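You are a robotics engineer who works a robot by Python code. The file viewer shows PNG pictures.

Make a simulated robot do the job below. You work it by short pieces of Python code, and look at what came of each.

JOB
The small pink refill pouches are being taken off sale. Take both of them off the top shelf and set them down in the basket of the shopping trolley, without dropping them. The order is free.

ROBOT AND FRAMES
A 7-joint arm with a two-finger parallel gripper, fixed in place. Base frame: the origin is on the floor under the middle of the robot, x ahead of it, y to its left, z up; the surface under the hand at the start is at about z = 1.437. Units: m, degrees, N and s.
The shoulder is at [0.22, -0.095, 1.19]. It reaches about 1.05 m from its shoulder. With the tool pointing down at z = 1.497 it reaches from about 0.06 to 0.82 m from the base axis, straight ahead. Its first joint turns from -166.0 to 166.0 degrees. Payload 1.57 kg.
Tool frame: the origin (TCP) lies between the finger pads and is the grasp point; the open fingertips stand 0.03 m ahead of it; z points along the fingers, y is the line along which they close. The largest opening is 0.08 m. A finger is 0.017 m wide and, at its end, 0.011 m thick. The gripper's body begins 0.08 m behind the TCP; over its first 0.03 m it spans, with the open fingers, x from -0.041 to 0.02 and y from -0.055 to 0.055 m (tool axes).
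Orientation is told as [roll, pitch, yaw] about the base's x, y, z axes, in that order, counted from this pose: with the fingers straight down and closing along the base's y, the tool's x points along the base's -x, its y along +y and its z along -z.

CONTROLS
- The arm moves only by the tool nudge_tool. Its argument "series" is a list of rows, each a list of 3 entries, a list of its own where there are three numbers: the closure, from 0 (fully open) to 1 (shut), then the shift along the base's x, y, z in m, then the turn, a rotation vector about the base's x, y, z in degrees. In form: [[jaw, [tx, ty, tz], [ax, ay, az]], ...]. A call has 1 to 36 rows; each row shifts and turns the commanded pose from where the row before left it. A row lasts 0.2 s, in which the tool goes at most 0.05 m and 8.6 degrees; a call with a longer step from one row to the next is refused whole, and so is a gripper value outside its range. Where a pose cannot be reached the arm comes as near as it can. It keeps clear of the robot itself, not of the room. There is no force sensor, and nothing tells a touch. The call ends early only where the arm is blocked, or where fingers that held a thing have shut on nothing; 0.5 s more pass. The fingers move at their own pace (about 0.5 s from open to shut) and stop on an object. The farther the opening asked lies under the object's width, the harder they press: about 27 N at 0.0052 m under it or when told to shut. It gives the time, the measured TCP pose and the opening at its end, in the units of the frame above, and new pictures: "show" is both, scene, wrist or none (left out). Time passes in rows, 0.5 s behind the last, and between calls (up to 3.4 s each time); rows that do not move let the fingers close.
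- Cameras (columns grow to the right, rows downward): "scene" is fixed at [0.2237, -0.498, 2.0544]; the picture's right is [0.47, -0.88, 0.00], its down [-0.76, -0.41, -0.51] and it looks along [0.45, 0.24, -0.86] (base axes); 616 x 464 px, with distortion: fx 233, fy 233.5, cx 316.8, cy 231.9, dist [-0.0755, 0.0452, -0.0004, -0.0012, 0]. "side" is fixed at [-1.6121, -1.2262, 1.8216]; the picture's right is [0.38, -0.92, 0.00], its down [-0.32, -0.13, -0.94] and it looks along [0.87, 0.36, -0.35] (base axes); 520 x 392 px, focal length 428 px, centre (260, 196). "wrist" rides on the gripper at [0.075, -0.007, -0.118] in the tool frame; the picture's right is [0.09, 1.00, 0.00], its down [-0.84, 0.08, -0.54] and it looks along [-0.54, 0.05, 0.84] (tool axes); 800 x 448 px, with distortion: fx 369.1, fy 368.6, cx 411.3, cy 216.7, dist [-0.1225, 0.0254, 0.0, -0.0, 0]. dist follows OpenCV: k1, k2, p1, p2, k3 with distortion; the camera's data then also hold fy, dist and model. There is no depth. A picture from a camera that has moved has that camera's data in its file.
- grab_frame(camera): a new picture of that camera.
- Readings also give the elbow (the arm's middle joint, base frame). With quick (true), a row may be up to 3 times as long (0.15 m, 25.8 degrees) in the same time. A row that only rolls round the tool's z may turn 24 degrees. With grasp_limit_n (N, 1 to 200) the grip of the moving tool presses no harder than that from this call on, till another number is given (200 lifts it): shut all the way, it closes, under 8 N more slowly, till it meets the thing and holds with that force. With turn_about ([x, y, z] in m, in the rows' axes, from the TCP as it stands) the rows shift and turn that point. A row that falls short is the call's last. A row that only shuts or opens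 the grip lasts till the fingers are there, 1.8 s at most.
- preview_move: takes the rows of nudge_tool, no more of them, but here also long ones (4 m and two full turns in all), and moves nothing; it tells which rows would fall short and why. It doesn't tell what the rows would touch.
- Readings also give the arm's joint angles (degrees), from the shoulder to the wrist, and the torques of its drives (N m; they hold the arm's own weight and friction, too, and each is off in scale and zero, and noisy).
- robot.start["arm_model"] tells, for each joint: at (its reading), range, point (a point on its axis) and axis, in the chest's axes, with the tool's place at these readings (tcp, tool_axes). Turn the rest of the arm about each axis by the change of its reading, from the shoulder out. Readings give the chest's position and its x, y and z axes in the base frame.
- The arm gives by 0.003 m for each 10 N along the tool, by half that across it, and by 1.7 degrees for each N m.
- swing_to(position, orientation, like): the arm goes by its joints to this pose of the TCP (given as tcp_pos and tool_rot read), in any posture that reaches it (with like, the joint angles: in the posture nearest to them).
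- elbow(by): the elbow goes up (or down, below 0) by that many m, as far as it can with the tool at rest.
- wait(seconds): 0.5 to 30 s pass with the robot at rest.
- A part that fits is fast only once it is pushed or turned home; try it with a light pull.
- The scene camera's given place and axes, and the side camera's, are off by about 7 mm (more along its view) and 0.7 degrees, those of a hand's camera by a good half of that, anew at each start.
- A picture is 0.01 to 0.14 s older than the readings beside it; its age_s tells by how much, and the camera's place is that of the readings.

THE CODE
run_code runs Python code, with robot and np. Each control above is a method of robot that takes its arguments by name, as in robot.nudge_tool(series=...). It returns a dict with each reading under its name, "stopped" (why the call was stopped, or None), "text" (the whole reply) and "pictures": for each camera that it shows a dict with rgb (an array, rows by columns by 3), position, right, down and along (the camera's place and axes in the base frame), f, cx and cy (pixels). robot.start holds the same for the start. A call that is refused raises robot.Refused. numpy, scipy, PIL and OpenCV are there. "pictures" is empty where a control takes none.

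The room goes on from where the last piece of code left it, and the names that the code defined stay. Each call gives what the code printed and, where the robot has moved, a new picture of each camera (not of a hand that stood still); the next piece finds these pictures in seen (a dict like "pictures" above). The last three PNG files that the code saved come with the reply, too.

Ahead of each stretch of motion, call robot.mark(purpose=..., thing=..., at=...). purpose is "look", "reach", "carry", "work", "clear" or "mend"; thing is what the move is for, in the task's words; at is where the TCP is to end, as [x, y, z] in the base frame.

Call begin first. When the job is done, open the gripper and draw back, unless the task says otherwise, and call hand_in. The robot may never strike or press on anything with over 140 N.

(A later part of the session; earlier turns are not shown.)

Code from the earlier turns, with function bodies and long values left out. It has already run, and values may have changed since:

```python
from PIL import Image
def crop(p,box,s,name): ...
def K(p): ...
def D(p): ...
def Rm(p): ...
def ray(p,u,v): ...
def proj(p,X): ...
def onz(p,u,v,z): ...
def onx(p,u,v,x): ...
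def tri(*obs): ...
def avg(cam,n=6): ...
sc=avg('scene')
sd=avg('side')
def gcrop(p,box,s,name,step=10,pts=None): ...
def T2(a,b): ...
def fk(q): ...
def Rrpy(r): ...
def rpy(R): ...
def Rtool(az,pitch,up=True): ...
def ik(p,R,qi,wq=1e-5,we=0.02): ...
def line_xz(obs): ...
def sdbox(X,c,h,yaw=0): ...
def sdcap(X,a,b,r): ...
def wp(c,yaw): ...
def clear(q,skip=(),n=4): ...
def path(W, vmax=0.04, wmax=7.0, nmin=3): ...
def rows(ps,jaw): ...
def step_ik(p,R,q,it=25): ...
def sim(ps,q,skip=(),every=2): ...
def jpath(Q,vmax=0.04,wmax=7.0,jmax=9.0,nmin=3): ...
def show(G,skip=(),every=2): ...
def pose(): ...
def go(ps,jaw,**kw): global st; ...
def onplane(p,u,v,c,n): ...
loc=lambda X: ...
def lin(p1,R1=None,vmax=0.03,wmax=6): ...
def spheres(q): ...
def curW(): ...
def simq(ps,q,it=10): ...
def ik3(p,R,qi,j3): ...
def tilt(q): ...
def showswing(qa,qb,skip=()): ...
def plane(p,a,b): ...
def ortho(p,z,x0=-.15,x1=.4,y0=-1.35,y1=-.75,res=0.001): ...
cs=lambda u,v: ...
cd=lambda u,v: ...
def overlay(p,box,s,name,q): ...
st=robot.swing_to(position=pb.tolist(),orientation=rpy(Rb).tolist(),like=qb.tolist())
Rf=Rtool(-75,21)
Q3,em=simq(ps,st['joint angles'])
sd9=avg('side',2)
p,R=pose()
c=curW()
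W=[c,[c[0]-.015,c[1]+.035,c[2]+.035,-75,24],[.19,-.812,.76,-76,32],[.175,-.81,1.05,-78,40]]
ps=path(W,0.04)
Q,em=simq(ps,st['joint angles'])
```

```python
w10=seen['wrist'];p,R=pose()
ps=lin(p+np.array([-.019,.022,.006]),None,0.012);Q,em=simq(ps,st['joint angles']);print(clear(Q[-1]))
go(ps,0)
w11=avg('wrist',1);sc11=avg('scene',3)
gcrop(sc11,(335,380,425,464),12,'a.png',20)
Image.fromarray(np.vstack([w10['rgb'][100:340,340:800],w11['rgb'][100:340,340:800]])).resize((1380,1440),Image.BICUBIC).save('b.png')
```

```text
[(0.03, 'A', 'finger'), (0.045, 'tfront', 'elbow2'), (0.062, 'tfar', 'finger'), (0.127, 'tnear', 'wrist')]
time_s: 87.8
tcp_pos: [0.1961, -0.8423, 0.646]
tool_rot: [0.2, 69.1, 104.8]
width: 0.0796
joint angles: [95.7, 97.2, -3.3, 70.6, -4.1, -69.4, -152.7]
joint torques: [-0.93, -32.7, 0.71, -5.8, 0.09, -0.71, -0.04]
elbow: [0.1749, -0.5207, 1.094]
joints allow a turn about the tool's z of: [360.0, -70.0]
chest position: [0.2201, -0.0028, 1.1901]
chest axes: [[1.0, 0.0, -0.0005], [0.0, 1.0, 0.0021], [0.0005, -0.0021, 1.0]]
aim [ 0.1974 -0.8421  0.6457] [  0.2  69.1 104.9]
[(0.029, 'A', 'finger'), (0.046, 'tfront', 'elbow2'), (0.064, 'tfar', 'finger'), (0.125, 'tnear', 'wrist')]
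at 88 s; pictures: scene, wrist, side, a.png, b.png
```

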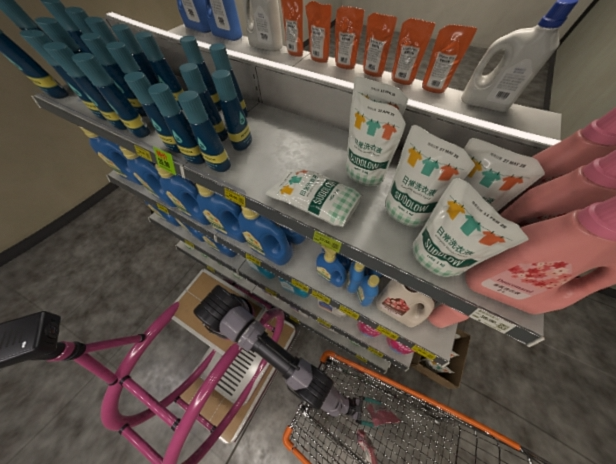

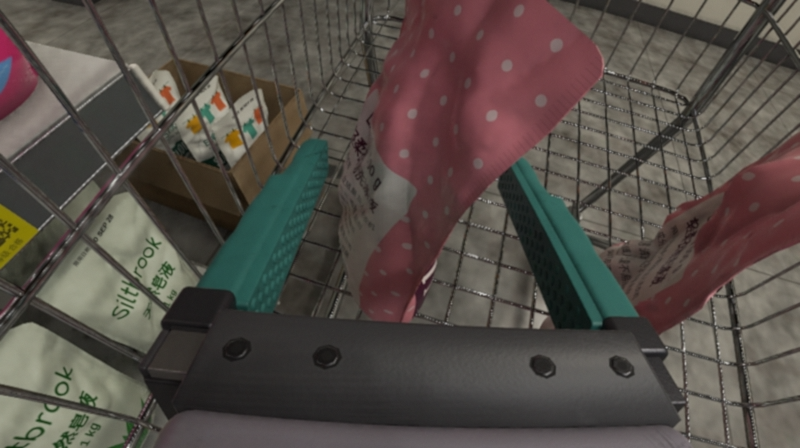

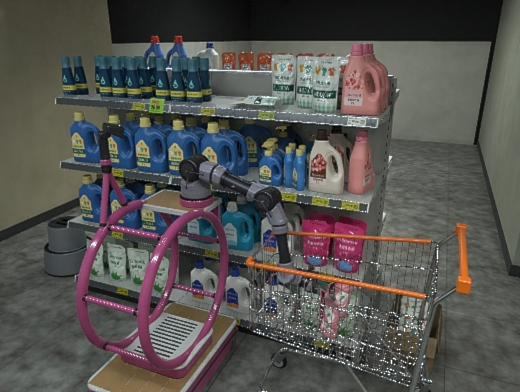

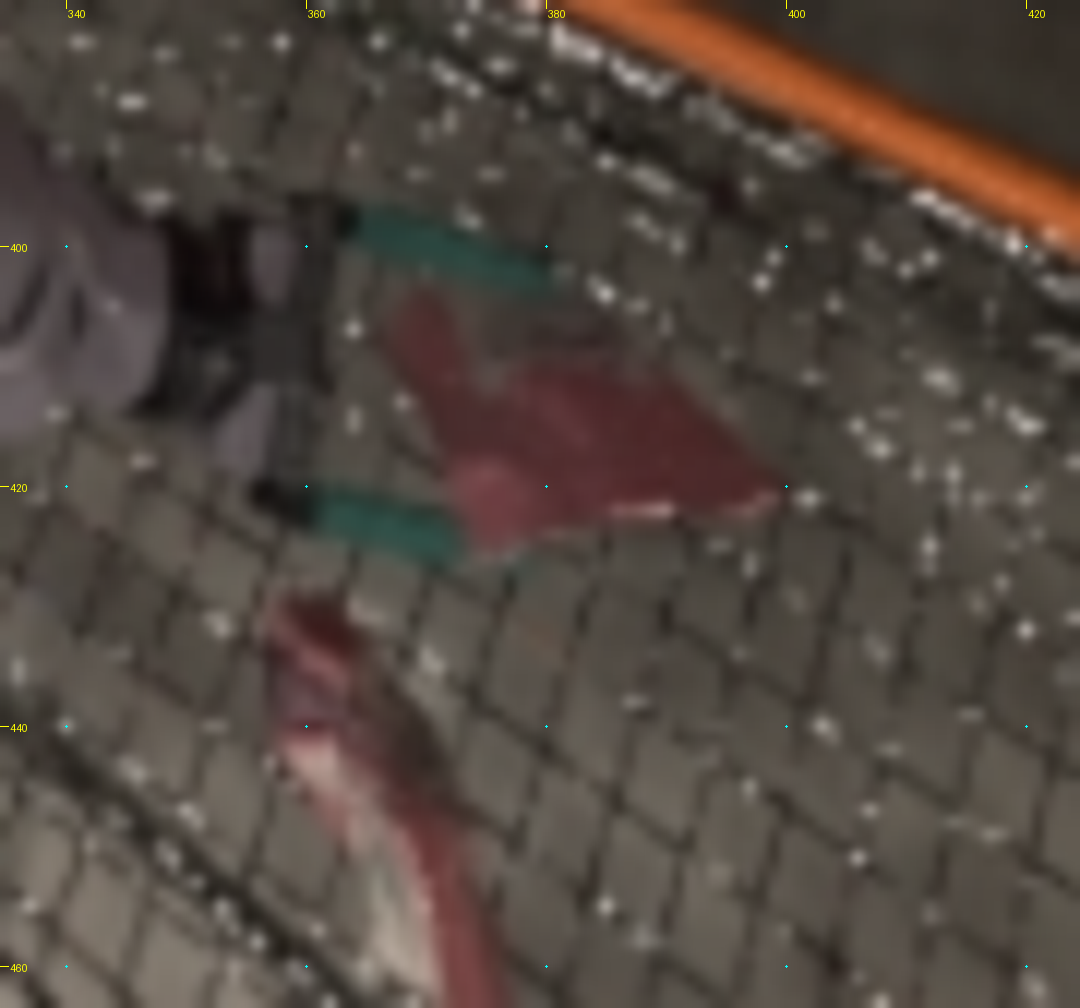

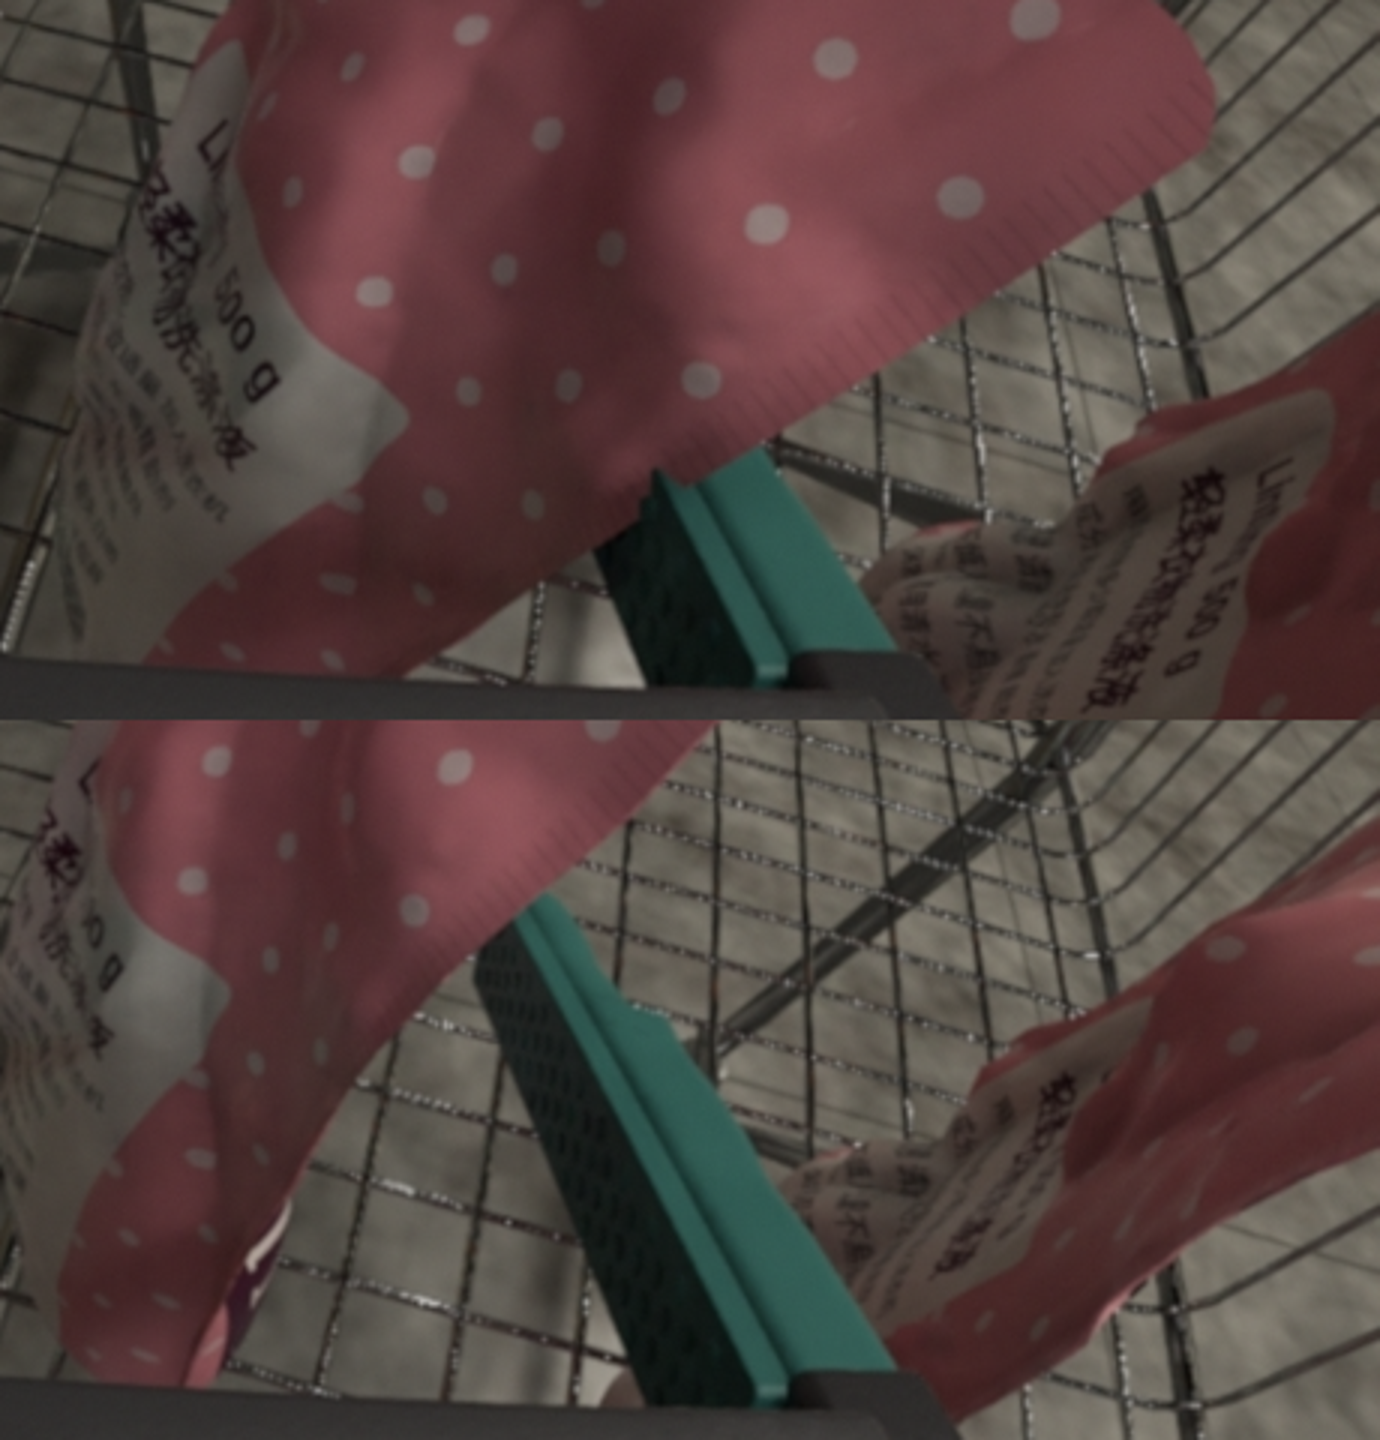

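```python
c=curW()
W=[c,[c[0]-.009,c[1]+.026,c[2]+.025,-75,24],[.184,-.808,.76,-75,32],[.175,-.805,1.05,-75,38]]
ps=path(W,0.04);ps[0]=pose();Q,em=simq(ps,st['joint angles']);cc=min(clear(q,n=1)[0] for q in Q);print(cc,em);assert cc[0]>.02 and em<.003
go(ps,0)
scf=avg('scene',4);sdf=avg('side',4)
Image.fromarray(np.hstack([sc['rgb'],scf['rgb']])).resize((1848,696),Image.BICUBIC).save('a.png')
df=lambda a,b:np.clip(np.abs(a['rgb'].astype(int)-b['rgb'].astype(int))*3,0,255).astype('u1')
Image.fromarray(np.hstack([df(sc,scf),np.pad(df(sd,sdf),((0,72),(0,0),(0,0)))])).resize((1704,696)).save('b.png')
gcrop(sdf,(235,160,480,392),5,'c.png',50)
```

```text
(0.026, 'A', 'finger') 0.00015758977904730656
time_s: 90.8
tcp_pos: [0.1744, -0.8059, 1.0514]
tool_rot: [-0.5, 52.3, 104.7]
width: 0.0796
joint angles: [94.5, 40.1, -7.0, 108.6, -42.5, -34.1, -135.9]
joint torques: [-0.52, -27.96, 0.19, -8.71, 0.34, -0.66, -0.11]
elbow: [0.1916, -0.4008, 1.4975]
joints allow a turn about the tool's z of: [360.0, -150.0]
chest position: [0.2201, -0.0025, 1.1901]
chest axes: [[1.0, 0.0, -0.0005], [0.0, 1.0, 0.0018], [0.0005, -0.0018, 1.0]]
aim [ 0.175 -0.805  1.05 ] [  0.  52. 105.]
[(0.15, 'tfar', 'finger'), (0.224, 'tnear', 'finger'), (0.247, 'shelves', 'upper'), (0.268, 'shelf', 'elbow')]
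at 91 s; pictures: scene, wrist, side, a.png, b.png, c.png
```

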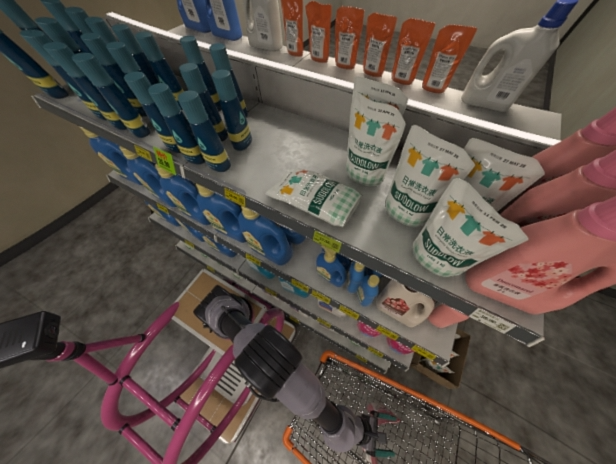

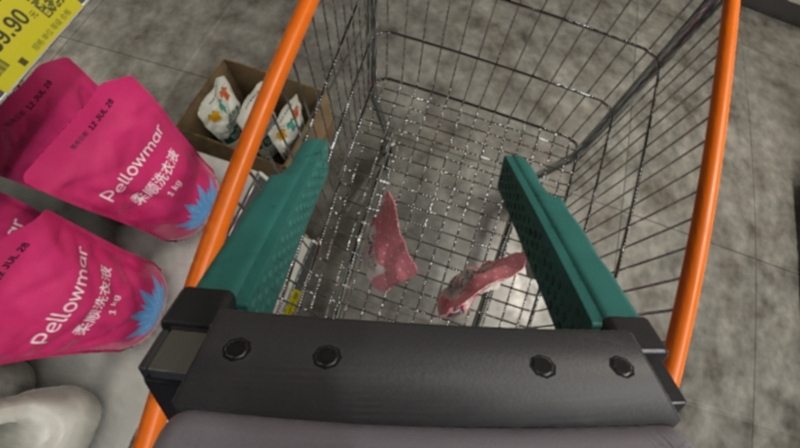

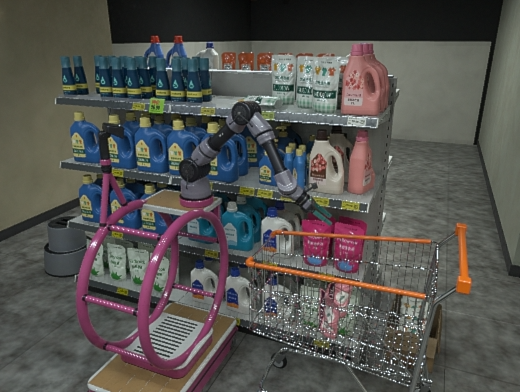

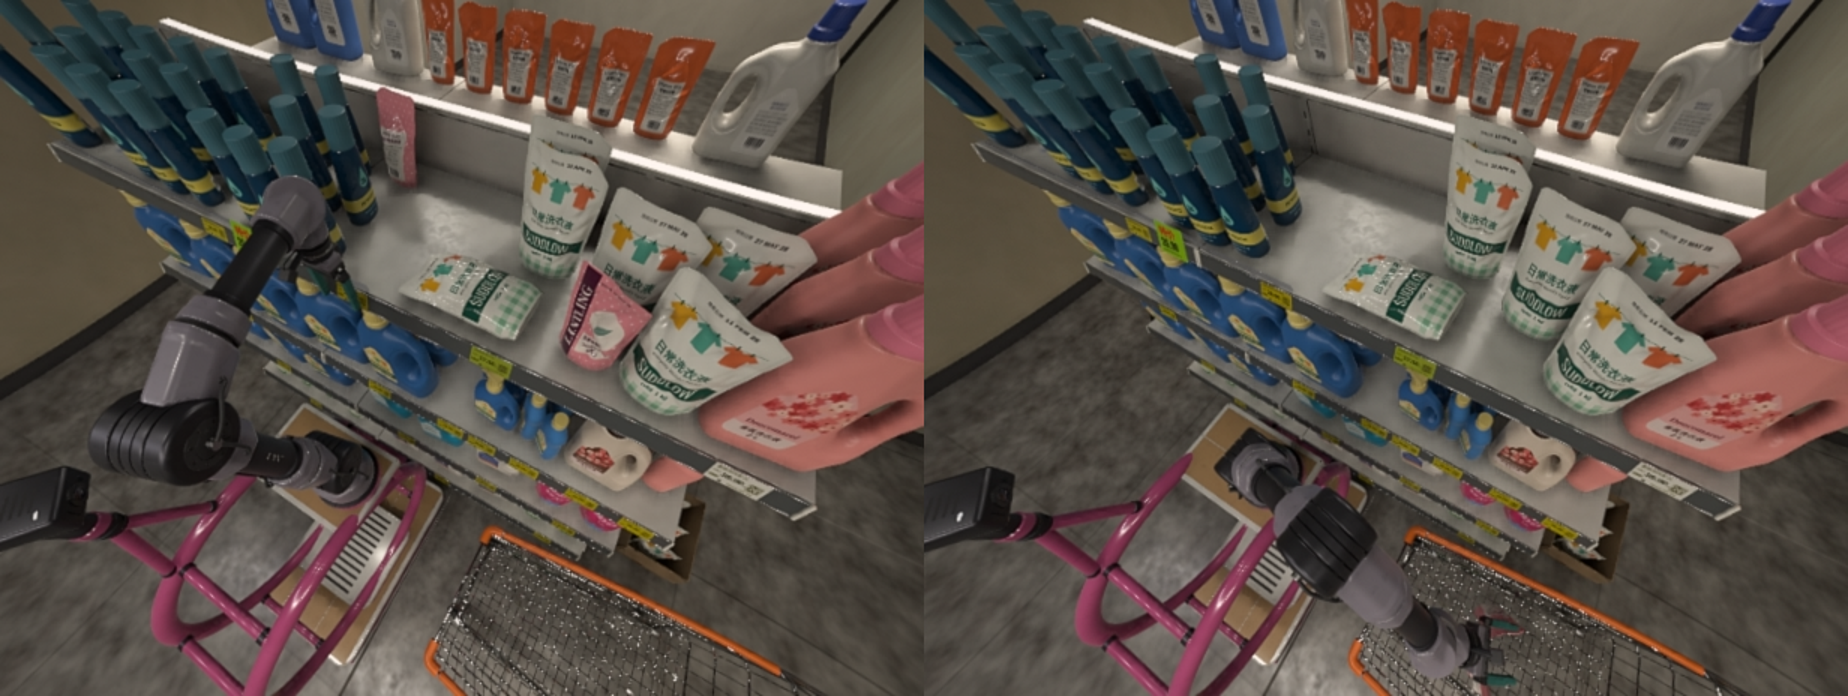

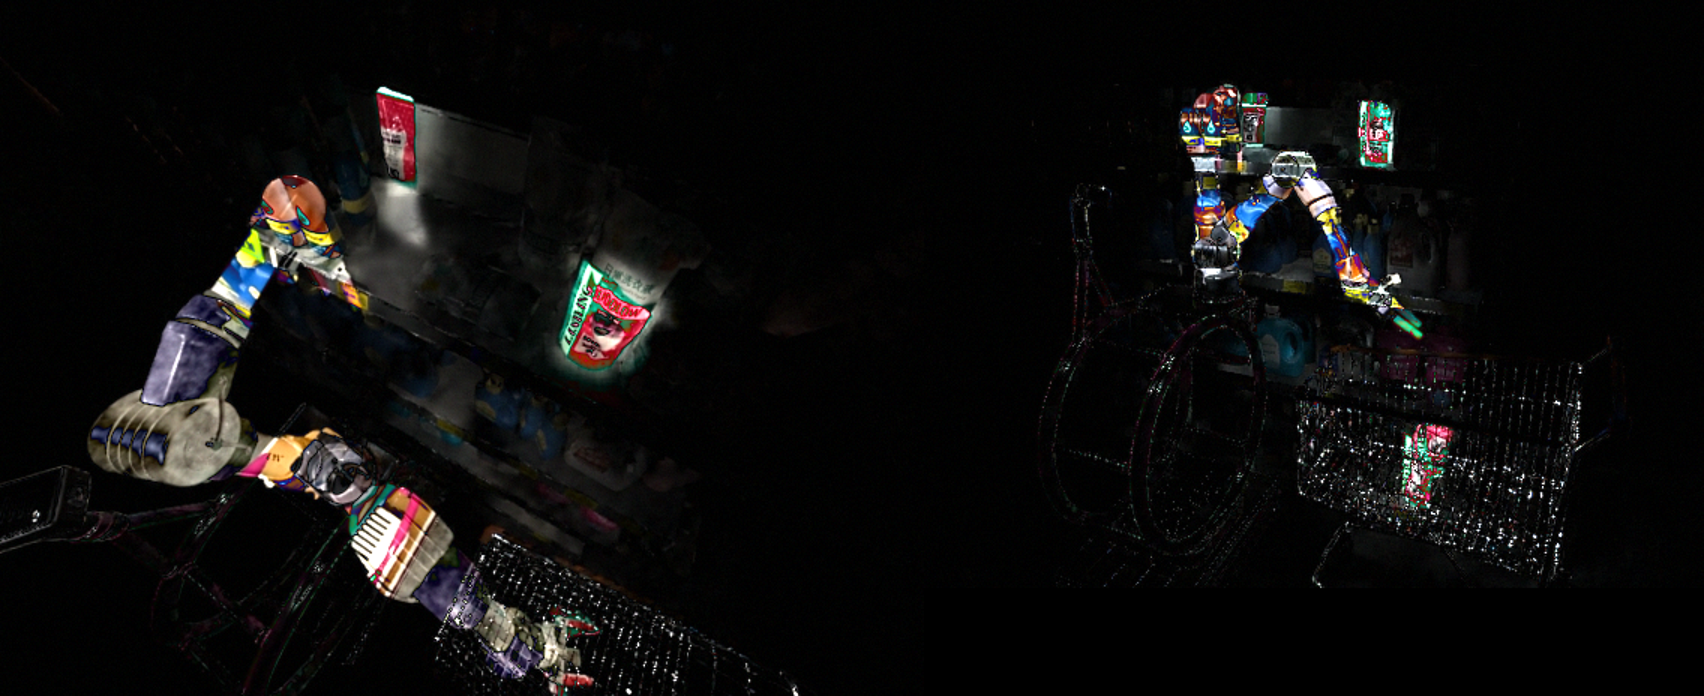

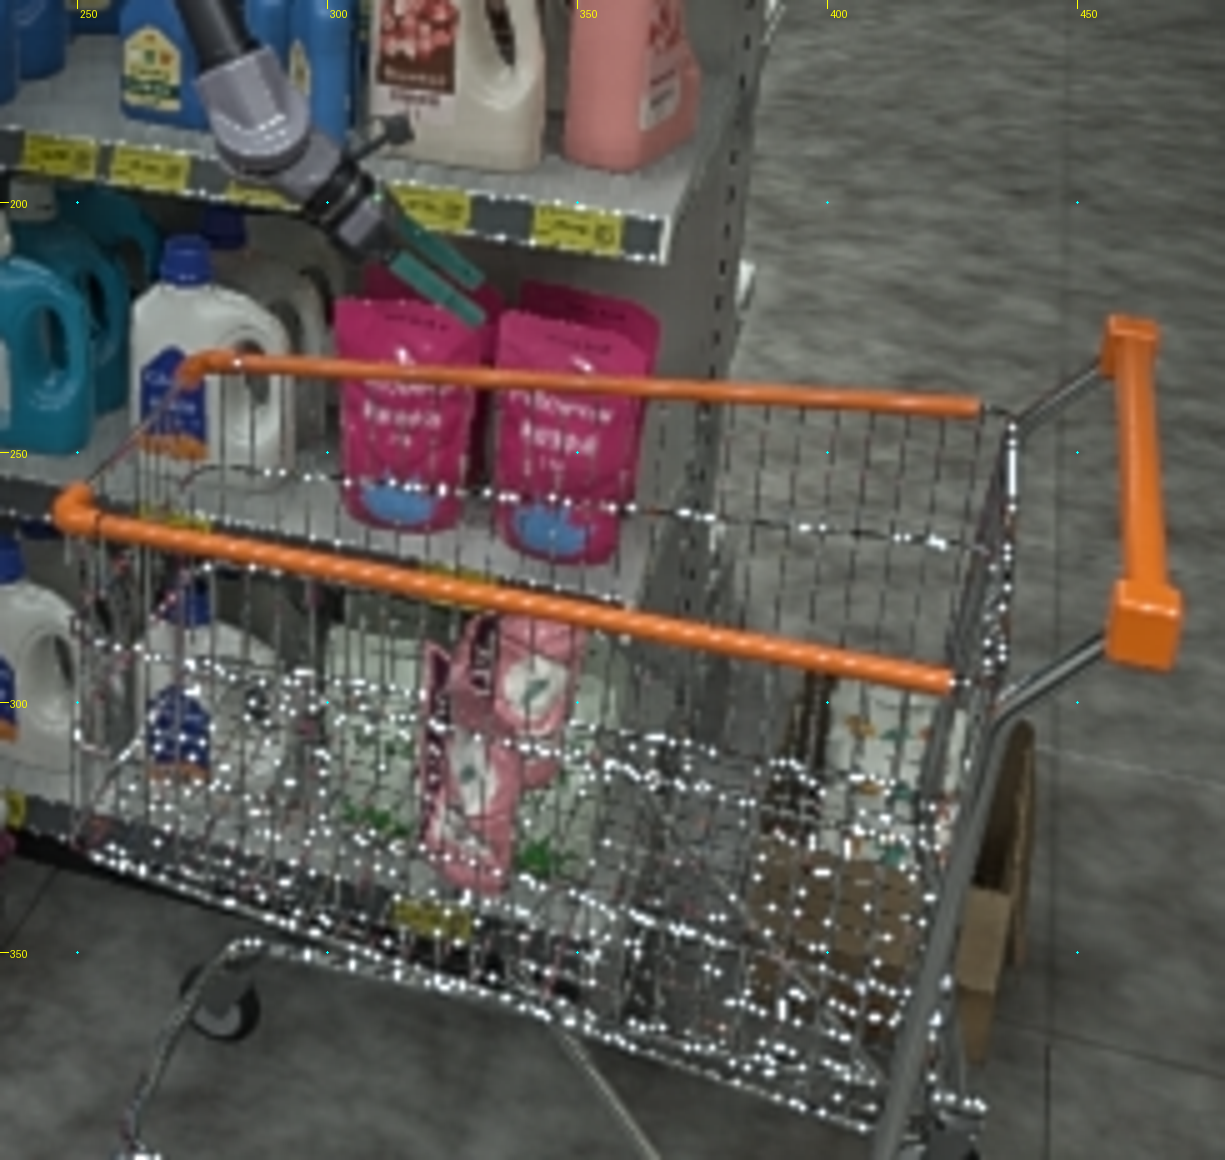

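```python
wa=seen['wrist'];robot.wait(seconds=3);wb=avg('wrist',1)
Image.fromarray(np.hstack([wa['rgb'][170:330,340:560],wb['rgb'][170:330,340:560]])).resize((1760,640),Image.BICUBIC).save('a.png')
```

```text
at 94 s; pictures: scene, wrist, side, a.png
```

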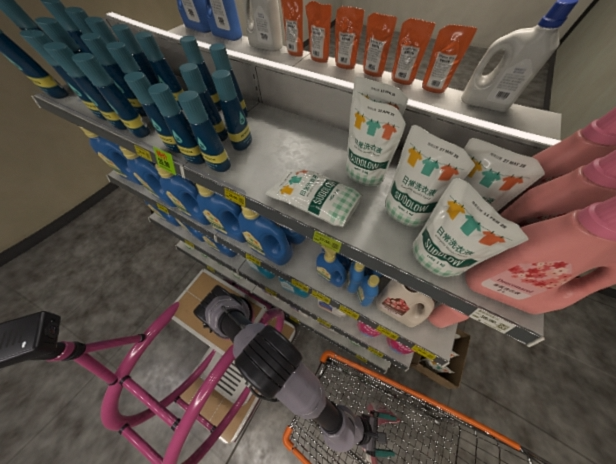

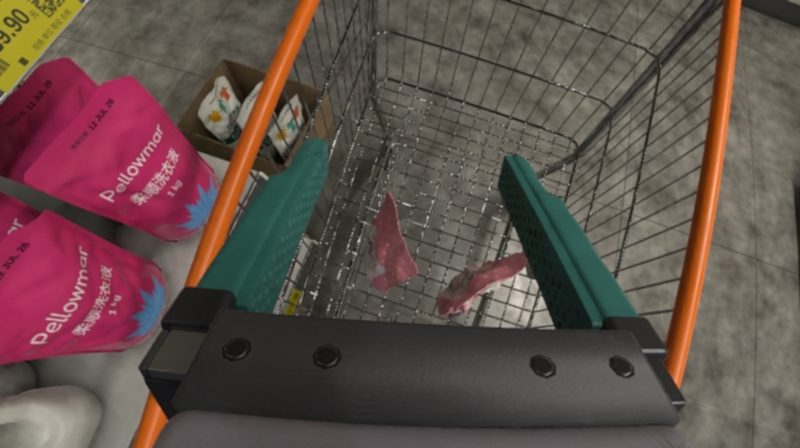

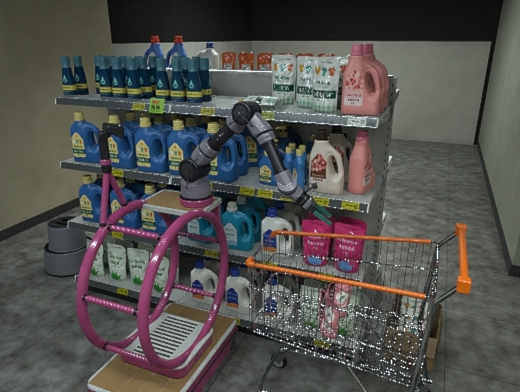

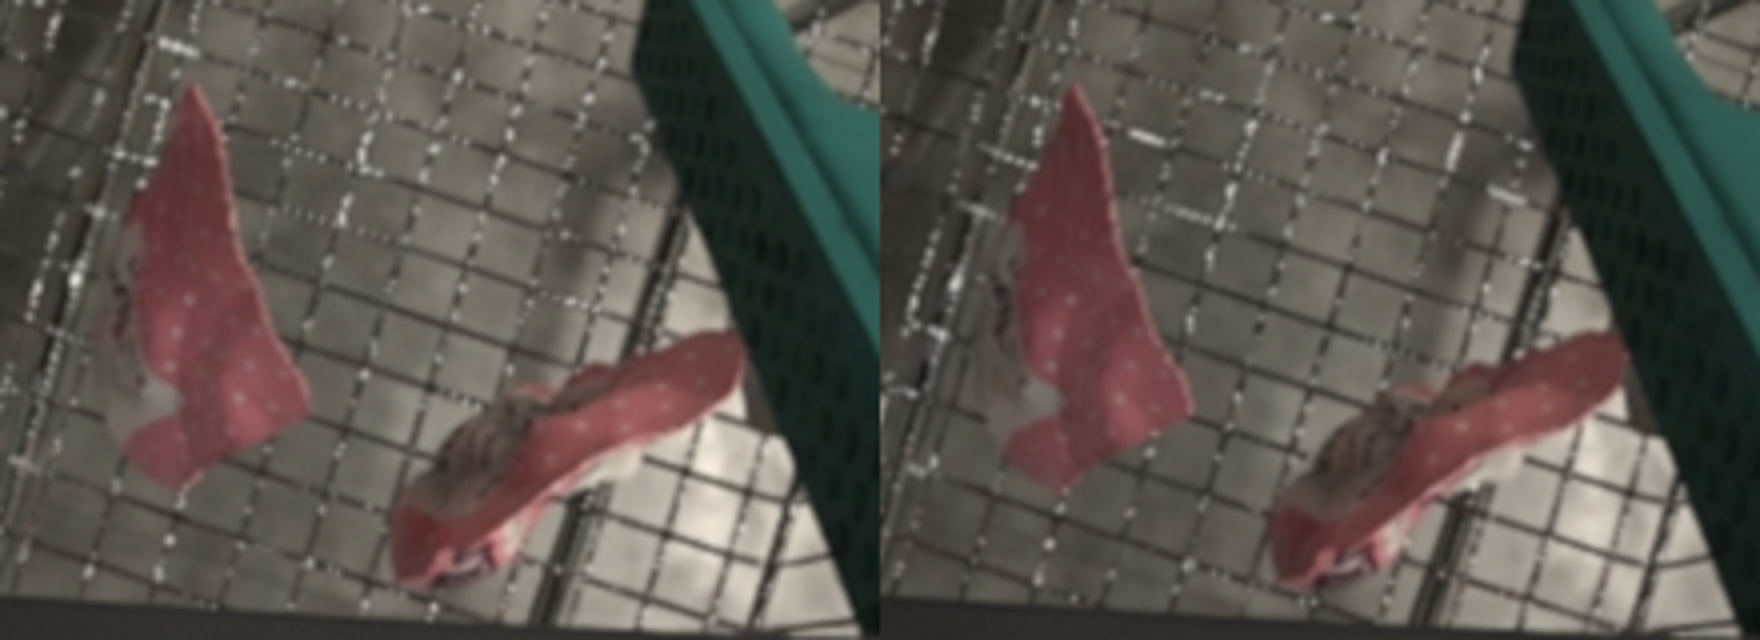

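Request:
hand_in()

```text
Handed in.
```

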